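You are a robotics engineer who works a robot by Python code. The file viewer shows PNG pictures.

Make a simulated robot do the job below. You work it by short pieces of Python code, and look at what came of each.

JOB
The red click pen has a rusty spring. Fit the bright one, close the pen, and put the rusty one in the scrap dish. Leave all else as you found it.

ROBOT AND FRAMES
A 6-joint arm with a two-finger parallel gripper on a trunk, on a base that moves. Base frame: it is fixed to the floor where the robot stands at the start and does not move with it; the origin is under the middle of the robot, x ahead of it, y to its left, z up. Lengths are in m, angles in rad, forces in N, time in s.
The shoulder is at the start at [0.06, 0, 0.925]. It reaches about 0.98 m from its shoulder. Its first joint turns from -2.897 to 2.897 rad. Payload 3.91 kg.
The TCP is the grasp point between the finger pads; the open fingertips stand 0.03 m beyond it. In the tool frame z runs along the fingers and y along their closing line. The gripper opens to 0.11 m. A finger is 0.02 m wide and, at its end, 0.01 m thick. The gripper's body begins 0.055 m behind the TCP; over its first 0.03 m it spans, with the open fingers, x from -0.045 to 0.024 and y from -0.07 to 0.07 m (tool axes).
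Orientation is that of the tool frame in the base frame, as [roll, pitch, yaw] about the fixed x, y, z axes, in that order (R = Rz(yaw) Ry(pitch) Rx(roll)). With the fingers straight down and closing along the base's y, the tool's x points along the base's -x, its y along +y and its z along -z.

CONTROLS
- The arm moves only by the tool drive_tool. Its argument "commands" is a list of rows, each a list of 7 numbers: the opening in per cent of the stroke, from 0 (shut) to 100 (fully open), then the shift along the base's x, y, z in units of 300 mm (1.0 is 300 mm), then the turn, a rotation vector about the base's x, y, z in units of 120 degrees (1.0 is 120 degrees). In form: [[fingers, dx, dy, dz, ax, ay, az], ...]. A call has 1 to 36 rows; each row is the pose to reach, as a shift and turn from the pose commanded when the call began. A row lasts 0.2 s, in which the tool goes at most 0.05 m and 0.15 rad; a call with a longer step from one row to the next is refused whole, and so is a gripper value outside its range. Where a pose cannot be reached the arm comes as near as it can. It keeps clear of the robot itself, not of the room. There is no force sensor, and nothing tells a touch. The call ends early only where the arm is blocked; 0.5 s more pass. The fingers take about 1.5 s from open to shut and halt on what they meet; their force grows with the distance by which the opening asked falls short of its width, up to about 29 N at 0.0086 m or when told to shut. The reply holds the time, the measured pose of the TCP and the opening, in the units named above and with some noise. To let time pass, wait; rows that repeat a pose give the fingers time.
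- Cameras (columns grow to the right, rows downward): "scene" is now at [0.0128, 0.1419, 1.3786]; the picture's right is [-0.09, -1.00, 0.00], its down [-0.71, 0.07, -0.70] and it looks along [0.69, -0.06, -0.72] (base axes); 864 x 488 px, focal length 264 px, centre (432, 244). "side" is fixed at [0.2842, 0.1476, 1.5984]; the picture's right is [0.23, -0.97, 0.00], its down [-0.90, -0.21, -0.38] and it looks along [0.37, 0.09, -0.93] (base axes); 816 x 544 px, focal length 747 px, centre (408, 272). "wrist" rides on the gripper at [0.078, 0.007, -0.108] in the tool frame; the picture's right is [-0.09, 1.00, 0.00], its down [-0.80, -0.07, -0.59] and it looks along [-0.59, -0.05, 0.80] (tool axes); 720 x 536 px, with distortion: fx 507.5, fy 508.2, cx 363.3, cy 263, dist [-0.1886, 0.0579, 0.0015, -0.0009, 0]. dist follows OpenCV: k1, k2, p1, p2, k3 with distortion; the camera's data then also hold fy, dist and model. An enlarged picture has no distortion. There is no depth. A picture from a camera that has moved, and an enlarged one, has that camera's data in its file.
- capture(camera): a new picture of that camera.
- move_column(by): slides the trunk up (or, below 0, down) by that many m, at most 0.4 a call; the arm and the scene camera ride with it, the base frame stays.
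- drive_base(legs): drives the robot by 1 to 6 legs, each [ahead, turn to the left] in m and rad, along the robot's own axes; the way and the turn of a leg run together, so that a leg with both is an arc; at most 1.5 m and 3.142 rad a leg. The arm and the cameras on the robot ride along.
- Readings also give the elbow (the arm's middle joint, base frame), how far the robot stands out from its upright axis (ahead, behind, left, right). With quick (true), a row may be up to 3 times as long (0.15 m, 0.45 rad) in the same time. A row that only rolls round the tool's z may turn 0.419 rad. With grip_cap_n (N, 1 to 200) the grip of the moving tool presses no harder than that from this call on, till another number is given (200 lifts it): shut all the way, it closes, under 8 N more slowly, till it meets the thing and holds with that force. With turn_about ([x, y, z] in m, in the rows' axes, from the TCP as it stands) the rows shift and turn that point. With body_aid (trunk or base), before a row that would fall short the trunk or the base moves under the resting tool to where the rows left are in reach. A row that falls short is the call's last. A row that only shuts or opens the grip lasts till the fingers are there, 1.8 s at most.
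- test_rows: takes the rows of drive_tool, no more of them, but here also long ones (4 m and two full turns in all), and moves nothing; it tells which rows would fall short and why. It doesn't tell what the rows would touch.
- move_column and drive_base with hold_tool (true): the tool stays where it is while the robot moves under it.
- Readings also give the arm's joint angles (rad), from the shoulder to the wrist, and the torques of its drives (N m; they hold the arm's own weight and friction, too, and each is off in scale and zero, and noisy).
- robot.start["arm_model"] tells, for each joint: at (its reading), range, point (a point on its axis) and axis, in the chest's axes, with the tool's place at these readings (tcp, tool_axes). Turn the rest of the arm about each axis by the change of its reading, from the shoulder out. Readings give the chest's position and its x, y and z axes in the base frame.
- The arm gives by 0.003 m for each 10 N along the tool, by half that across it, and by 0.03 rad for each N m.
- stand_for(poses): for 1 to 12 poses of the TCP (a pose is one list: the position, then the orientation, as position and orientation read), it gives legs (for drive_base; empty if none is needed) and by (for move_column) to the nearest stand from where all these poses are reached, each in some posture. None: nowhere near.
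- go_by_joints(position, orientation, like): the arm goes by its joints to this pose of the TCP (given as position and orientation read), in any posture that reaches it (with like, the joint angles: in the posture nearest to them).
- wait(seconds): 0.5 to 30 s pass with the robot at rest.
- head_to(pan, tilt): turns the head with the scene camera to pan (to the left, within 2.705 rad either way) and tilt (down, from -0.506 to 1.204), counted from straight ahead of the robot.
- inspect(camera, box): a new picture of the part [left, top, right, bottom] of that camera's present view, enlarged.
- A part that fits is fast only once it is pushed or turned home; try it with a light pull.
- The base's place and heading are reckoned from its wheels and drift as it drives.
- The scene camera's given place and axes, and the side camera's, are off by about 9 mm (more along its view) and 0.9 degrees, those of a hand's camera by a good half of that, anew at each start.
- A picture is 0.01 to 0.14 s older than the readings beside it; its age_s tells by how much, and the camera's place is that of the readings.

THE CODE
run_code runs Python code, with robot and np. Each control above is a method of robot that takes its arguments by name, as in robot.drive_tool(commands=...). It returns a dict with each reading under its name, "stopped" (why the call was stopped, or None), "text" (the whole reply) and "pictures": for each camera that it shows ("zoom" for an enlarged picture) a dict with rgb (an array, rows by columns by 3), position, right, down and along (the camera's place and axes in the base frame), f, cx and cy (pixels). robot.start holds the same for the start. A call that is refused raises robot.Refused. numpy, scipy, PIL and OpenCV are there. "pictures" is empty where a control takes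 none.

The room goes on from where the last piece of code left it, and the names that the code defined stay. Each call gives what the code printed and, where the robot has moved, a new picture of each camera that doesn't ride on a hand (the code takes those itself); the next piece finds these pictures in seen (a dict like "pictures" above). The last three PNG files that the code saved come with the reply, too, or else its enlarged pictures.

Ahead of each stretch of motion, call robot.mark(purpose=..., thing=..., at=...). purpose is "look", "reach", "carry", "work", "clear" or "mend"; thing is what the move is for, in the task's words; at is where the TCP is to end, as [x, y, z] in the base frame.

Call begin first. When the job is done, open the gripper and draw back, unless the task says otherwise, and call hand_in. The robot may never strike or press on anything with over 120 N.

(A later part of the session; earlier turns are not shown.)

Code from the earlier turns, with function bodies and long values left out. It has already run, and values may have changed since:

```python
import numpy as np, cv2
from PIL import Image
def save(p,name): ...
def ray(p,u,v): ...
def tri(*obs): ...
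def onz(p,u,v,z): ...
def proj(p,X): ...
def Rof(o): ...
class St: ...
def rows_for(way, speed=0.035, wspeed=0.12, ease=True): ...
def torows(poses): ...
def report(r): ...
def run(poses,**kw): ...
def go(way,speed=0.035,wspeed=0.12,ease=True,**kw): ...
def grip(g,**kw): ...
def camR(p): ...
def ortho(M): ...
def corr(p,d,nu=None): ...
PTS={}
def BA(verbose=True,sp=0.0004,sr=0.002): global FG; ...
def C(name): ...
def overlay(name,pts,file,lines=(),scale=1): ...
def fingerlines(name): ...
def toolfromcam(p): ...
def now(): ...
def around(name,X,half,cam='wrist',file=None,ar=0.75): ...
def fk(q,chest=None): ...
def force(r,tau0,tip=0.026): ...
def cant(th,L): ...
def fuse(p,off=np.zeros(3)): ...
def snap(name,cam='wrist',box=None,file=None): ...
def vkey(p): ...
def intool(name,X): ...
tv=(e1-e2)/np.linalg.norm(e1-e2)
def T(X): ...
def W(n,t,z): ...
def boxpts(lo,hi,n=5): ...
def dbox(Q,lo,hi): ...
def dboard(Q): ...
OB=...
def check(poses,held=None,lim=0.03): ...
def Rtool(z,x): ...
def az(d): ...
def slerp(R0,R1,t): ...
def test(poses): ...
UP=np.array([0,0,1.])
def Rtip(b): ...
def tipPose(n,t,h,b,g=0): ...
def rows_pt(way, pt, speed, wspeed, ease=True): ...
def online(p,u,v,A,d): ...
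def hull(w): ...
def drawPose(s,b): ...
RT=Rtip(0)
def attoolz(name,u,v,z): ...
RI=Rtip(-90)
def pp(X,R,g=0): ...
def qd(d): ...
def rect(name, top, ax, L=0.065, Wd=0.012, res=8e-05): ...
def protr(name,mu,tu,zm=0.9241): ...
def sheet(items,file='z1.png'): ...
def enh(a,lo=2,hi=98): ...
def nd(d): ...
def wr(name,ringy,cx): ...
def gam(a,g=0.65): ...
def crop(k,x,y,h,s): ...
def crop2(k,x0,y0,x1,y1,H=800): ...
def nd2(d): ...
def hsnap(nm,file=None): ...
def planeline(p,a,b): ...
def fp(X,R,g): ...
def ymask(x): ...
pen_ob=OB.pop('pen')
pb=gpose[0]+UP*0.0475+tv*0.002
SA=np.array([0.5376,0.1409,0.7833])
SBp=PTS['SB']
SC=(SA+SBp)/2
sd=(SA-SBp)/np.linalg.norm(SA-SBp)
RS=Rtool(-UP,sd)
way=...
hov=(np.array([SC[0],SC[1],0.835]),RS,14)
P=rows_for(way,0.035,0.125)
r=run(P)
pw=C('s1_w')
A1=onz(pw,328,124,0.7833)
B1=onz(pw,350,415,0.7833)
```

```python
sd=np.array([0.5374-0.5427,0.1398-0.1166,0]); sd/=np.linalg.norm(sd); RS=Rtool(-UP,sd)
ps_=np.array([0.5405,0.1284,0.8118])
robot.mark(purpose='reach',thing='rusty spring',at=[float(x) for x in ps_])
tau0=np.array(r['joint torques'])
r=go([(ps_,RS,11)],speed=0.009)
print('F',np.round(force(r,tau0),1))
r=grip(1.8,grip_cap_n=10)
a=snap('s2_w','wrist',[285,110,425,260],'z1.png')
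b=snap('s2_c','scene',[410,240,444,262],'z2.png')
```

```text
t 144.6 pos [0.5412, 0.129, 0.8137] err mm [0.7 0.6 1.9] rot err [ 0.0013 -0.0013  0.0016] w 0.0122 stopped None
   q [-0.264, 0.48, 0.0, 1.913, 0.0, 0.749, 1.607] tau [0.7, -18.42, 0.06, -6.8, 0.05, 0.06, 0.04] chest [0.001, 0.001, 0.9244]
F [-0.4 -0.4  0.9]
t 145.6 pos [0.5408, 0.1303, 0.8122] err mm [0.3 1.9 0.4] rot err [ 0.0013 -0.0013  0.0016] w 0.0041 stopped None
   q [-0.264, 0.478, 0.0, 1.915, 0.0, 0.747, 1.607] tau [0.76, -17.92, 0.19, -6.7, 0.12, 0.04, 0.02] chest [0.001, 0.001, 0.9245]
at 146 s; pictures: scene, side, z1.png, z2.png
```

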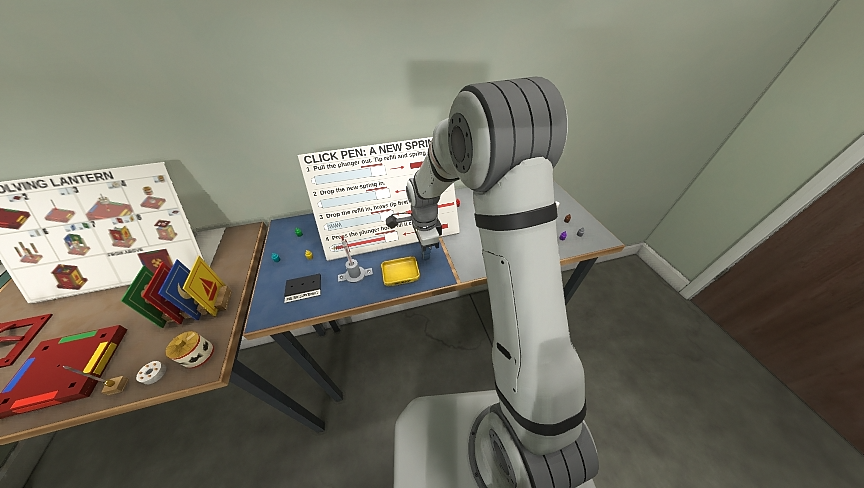

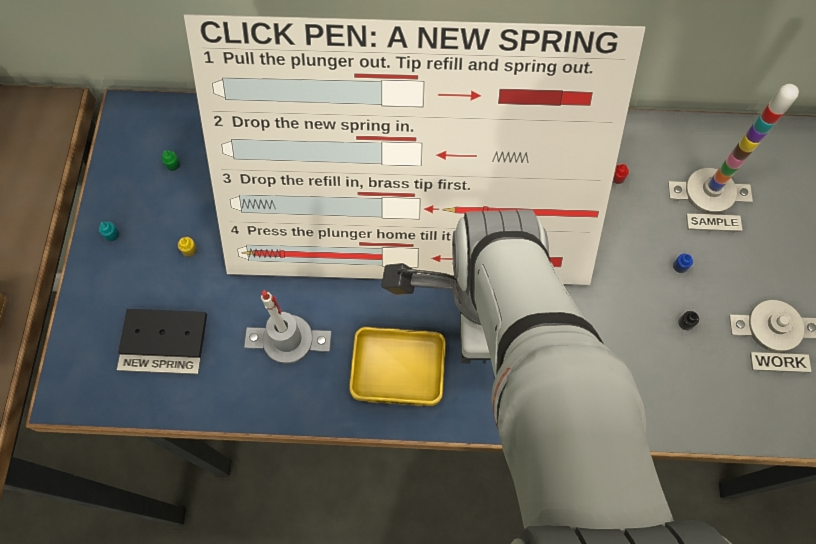

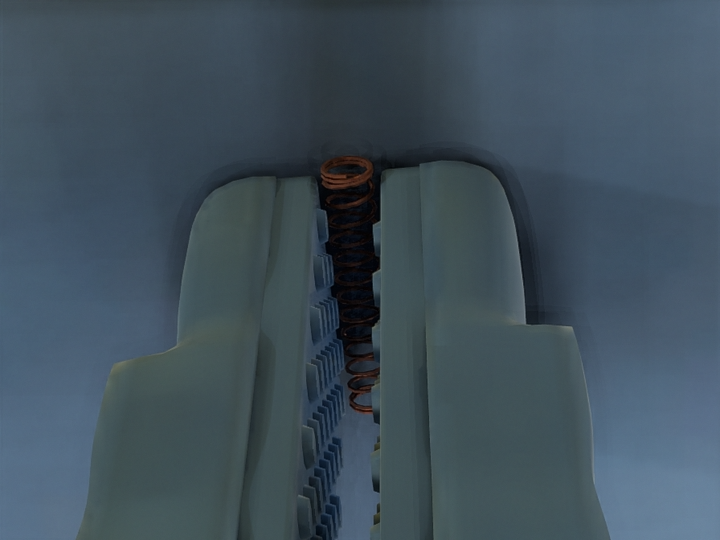

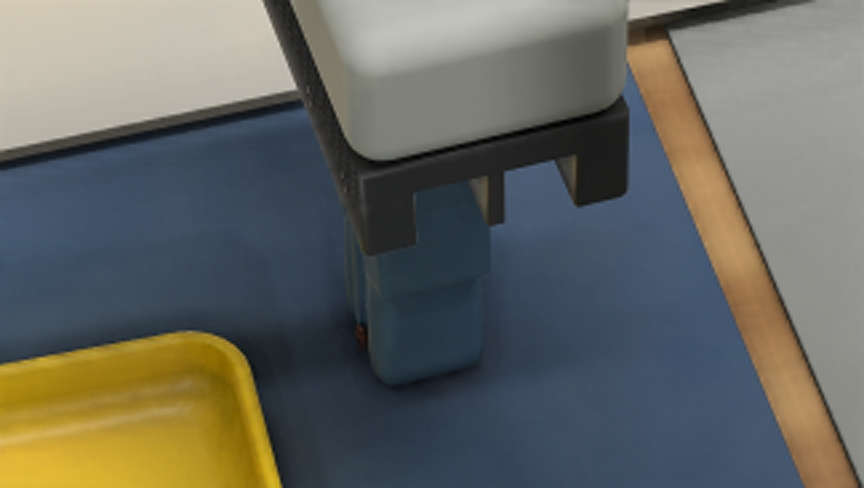

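```python
pd_=W(0.078,-0.139,0.8168)
way=[(ps_+UP*0.022,RS,1.8),(W(0.113,-0.198,0.848),RS,1.8),(W(0.084,-0.150,0.848),RS,1.8),(pd_+UP*0.018,RS,1.8),(pd_,RS,1.8)]
P=rows_for(way,0.018,0.12); print(len(P)); check(P)
robot.mark(purpose='carry',thing='rusty spring to the scrap dish',at=[float(x) for x in pd_])
tau0=np.array(r['joint torques'])
r=run(P)
print('F',np.round(force(r,tau0),1))
a=snap('s3_w','wrist',[255,70,455,260],'z1.png')
b=snap('s3_c','scene',[375,245,430,292],'z2.png')
```

```text
10
close: {('finger', 'table'): (0.0058, 9), ('finger', 'dish'): (-0.007, 8), ('cam', 'pen'): (0.0117, 8)}
t 148.0 pos [0.485, 0.1928, 0.8165] err mm [-0.1  0.3 -0.3] rot err [ 0.0013 -0.0013  0.0016] w 0.0041 stopped None
   q [-0.426, 0.412, 0.0, 2.012, 0.0, 0.716, 1.772] tau [0.93, -16.81, 0.2, -6.36, 0.14, -0.03, 0.0] chest [0.0011, 0.0011, 0.9244]
F [ 0.3  0.2 -2.2]
at 148 s; pictures: scene, side, z1.png, z2.png
```

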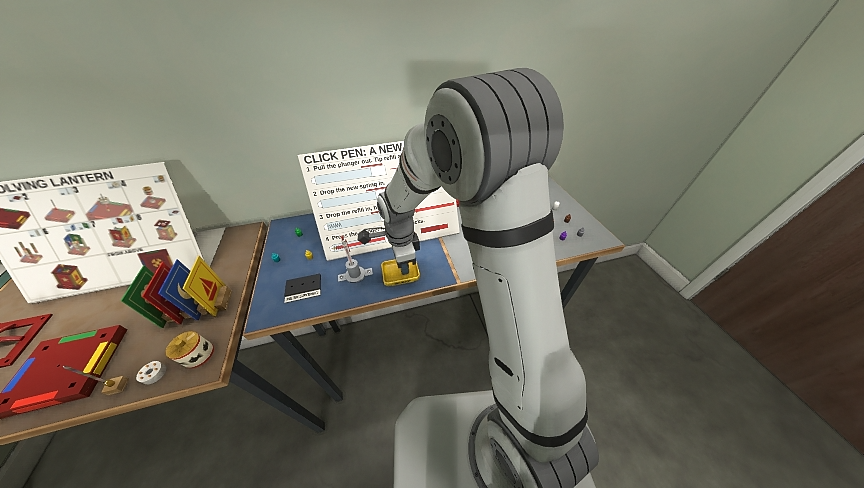

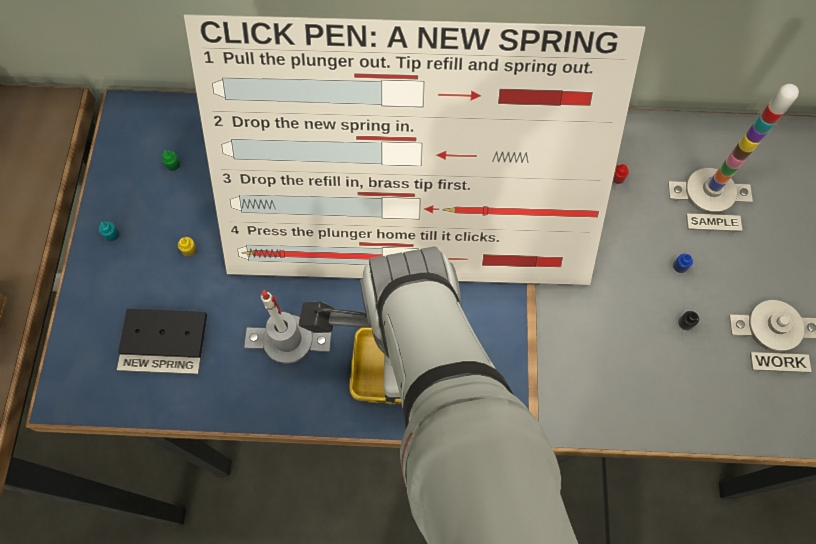

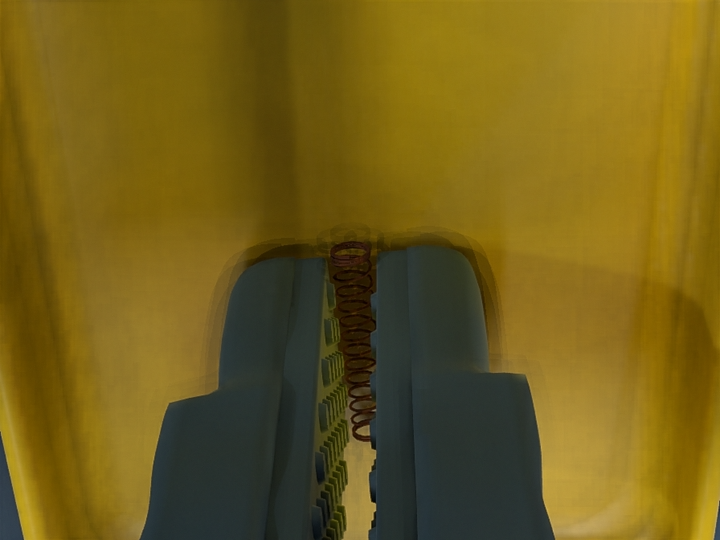

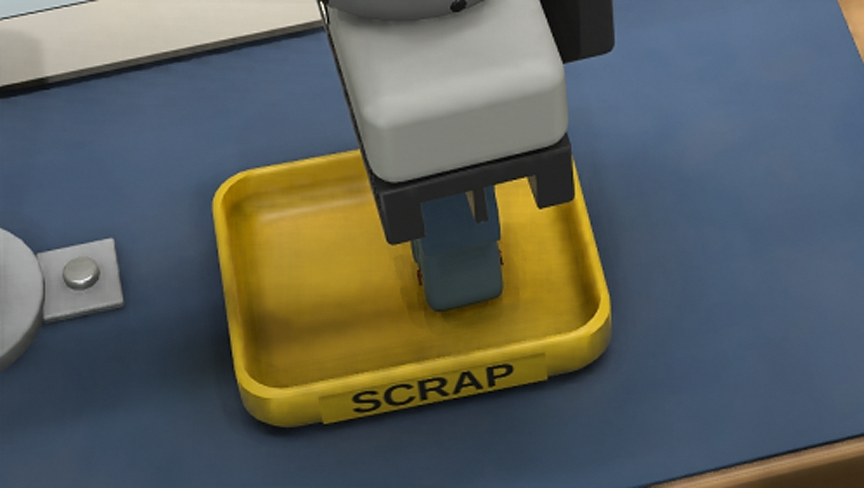

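```python
pe=W(0.03,-0.20,0.95)
way=[(pd_+UP*0.035,RS,18),(pe,RS,80)]
robot.mark(purpose='clear',thing='rusty spring in the scrap dish',at=[float(x) for x in pe])
r=grip(12)
P=rows_for(way,0.03,0.12); check(P); test(P)
r=run(P)
a=snap('f_c','scene',[280,225,440,315],'z1.png')
b=snap('f_w','wrist',None,'z2.png')
c=snap('f_s','side',[230,270,470,430],'z3.png')
```

```text
t 148.6 pos [0.4852, 0.1941, 0.8175] err mm [0.1 1.6 0.7] rot err [ 0.0013 -0.0013  0.0016] w 0.0132 stopped None
   q [-0.426, 0.41, 0.0, 2.012, 0.0, 0.717, 1.772] tau [0.66, -16.87, 0.2, -6.57, 0.04, 0.05, 0.04] chest [0.001, 0.0011, 0.9244]
close: {('finger', 'table'): (0.0178, 0), ('finger', 'dish'): (-0.0012, 0), ('cam', 'pen'): (0.0117, 0)}
every row is in reach
t 150.8 pos [0.4486, 0.1246, 0.9519] err mm [-0.6  1.   1.9] rot err [0.0035 0.0024 0.0026] w 0.0881 stopped None
   q [-0.309, 0.093, 0.0, 2.035, 0.005, 1.016, 1.651] tau [0.29, -11.86, 0.06, -7.81, -0.01, 0.09, 0.07] chest [0.0009, 0.001, 0.9244]
at 151 s; pictures: scene, side, z1.png, z2.png, z3.png
```

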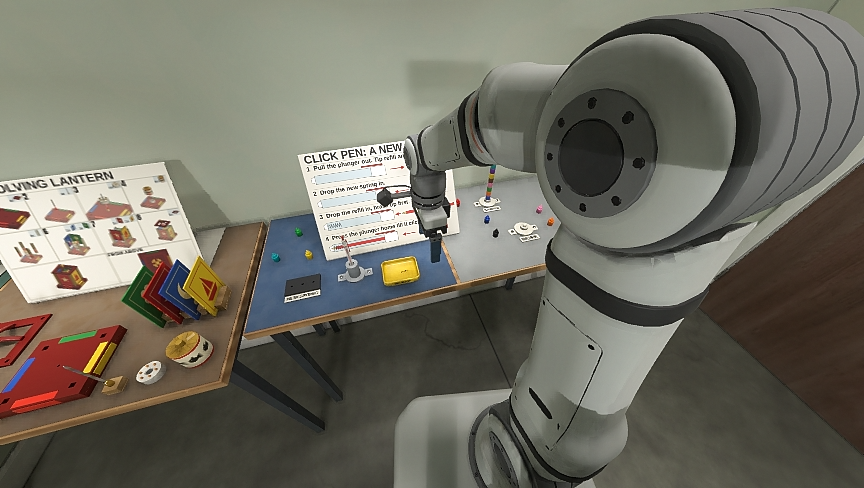

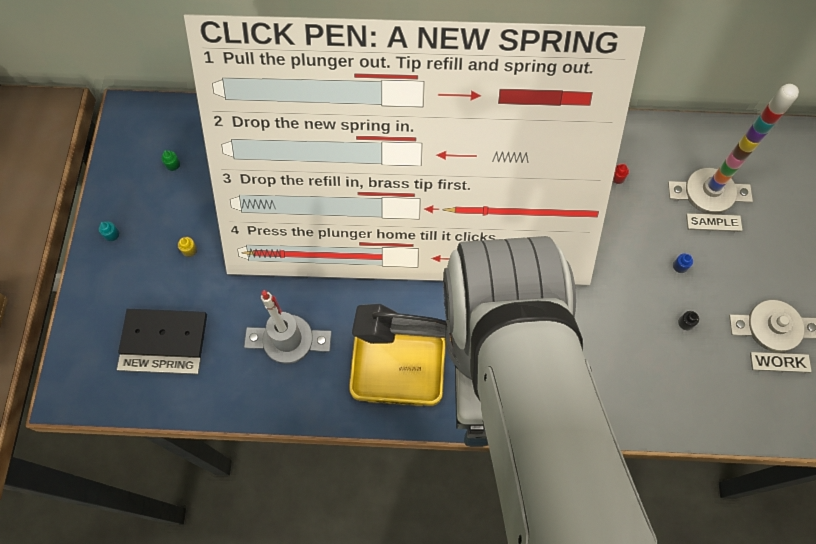

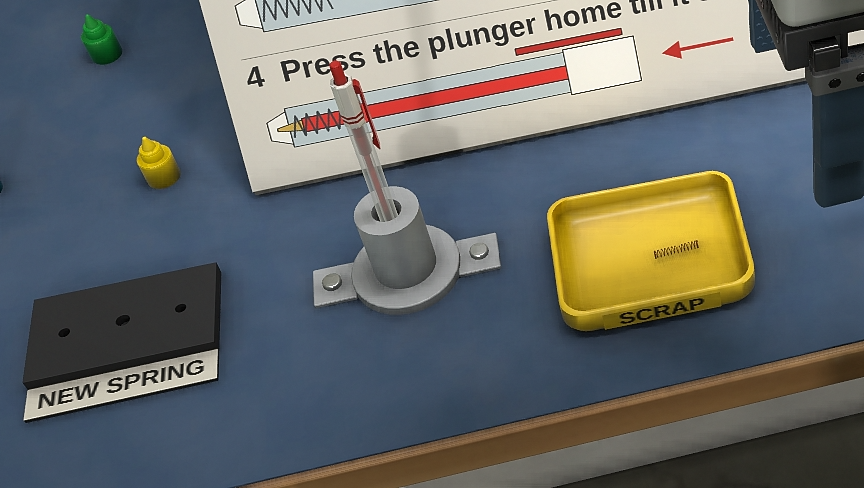

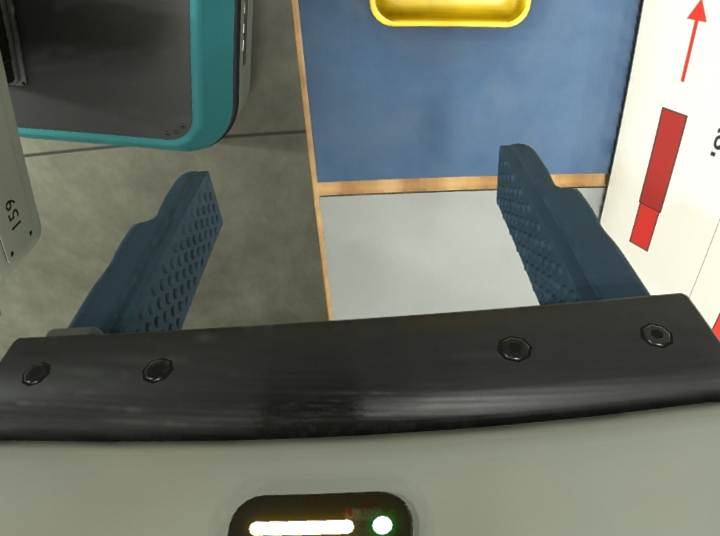

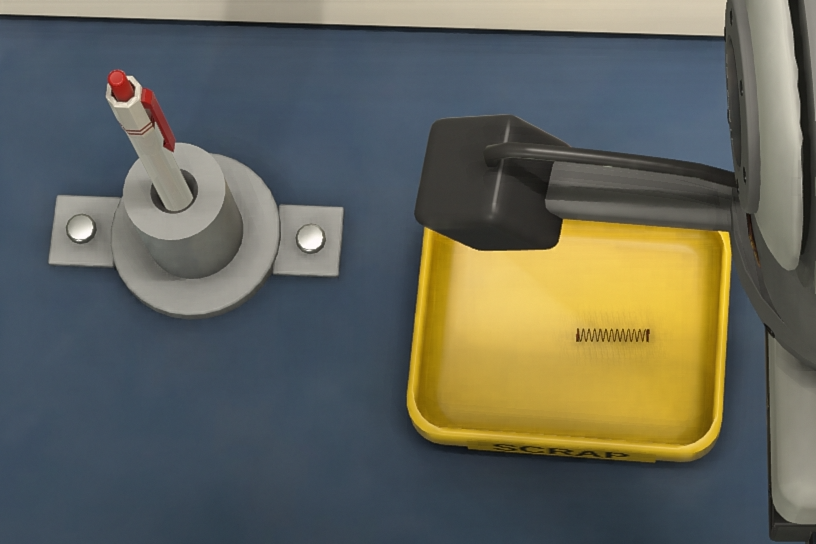

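```python
s0=robot.start['pictures']['side']['rgb']; s1=robot.capture(camera='side')['pictures']['side']['rgb']
Image.fromarray(np.vstack([s0,s1])).save('z1.png')
cr=lambda im: cv2.resize(np.ascontiguousarray(im[280:370,235:340]),None,fx=5,fy=5,interpolation=cv2.INTER_CUBIC)
Image.fromarray(np.hstack([cr(s0),cr(s1)])).save('z2.png')
c=snap('f_p','scene',[333,236,371,282],'z3.png')
```

```text
at 151 s; pictures: z1.png, z2.png, z3.png
```

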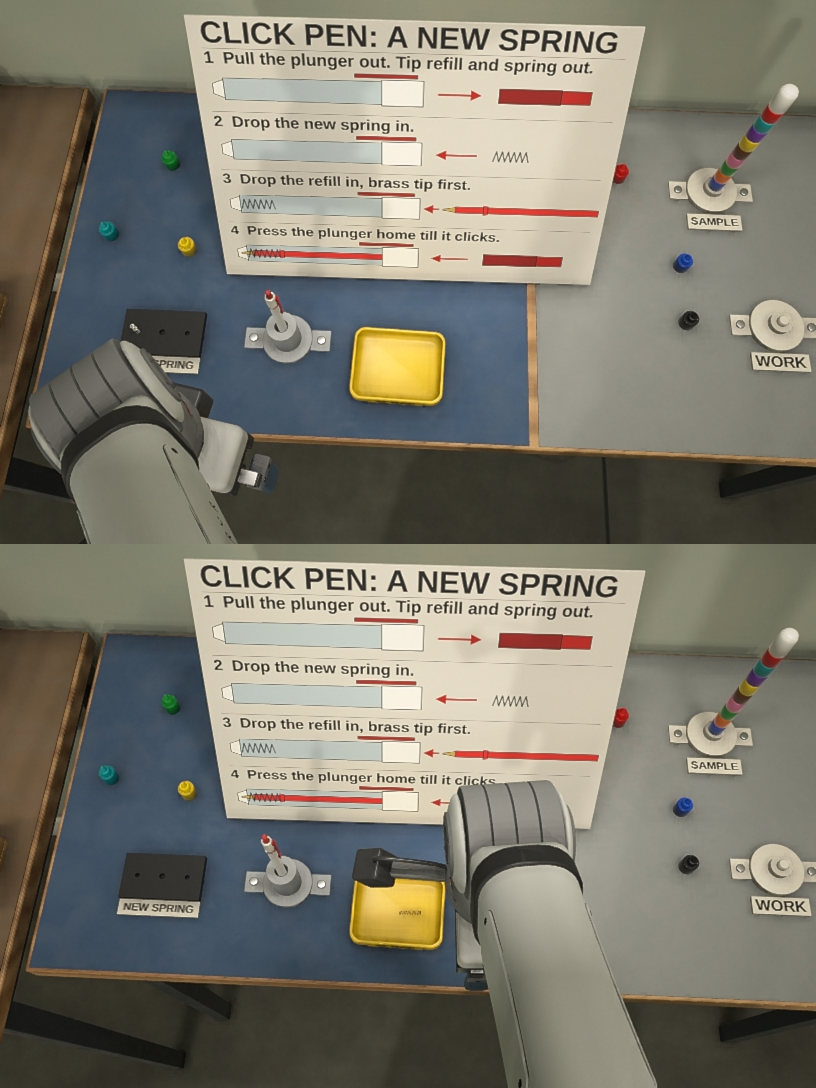

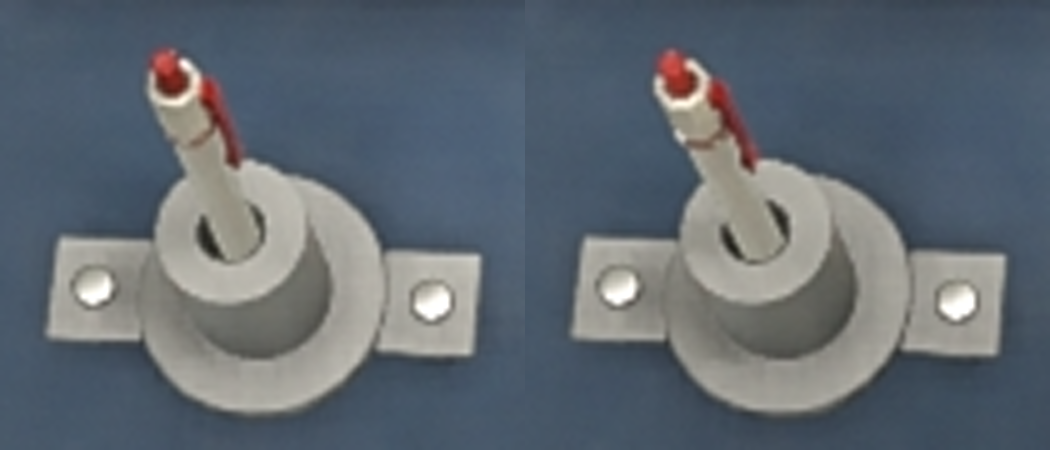

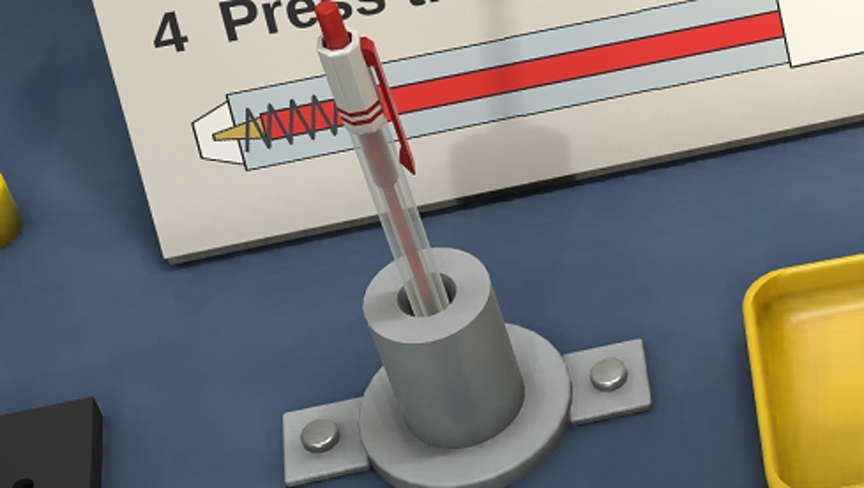

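Request:
hand_in()

```text
Handed in.
```

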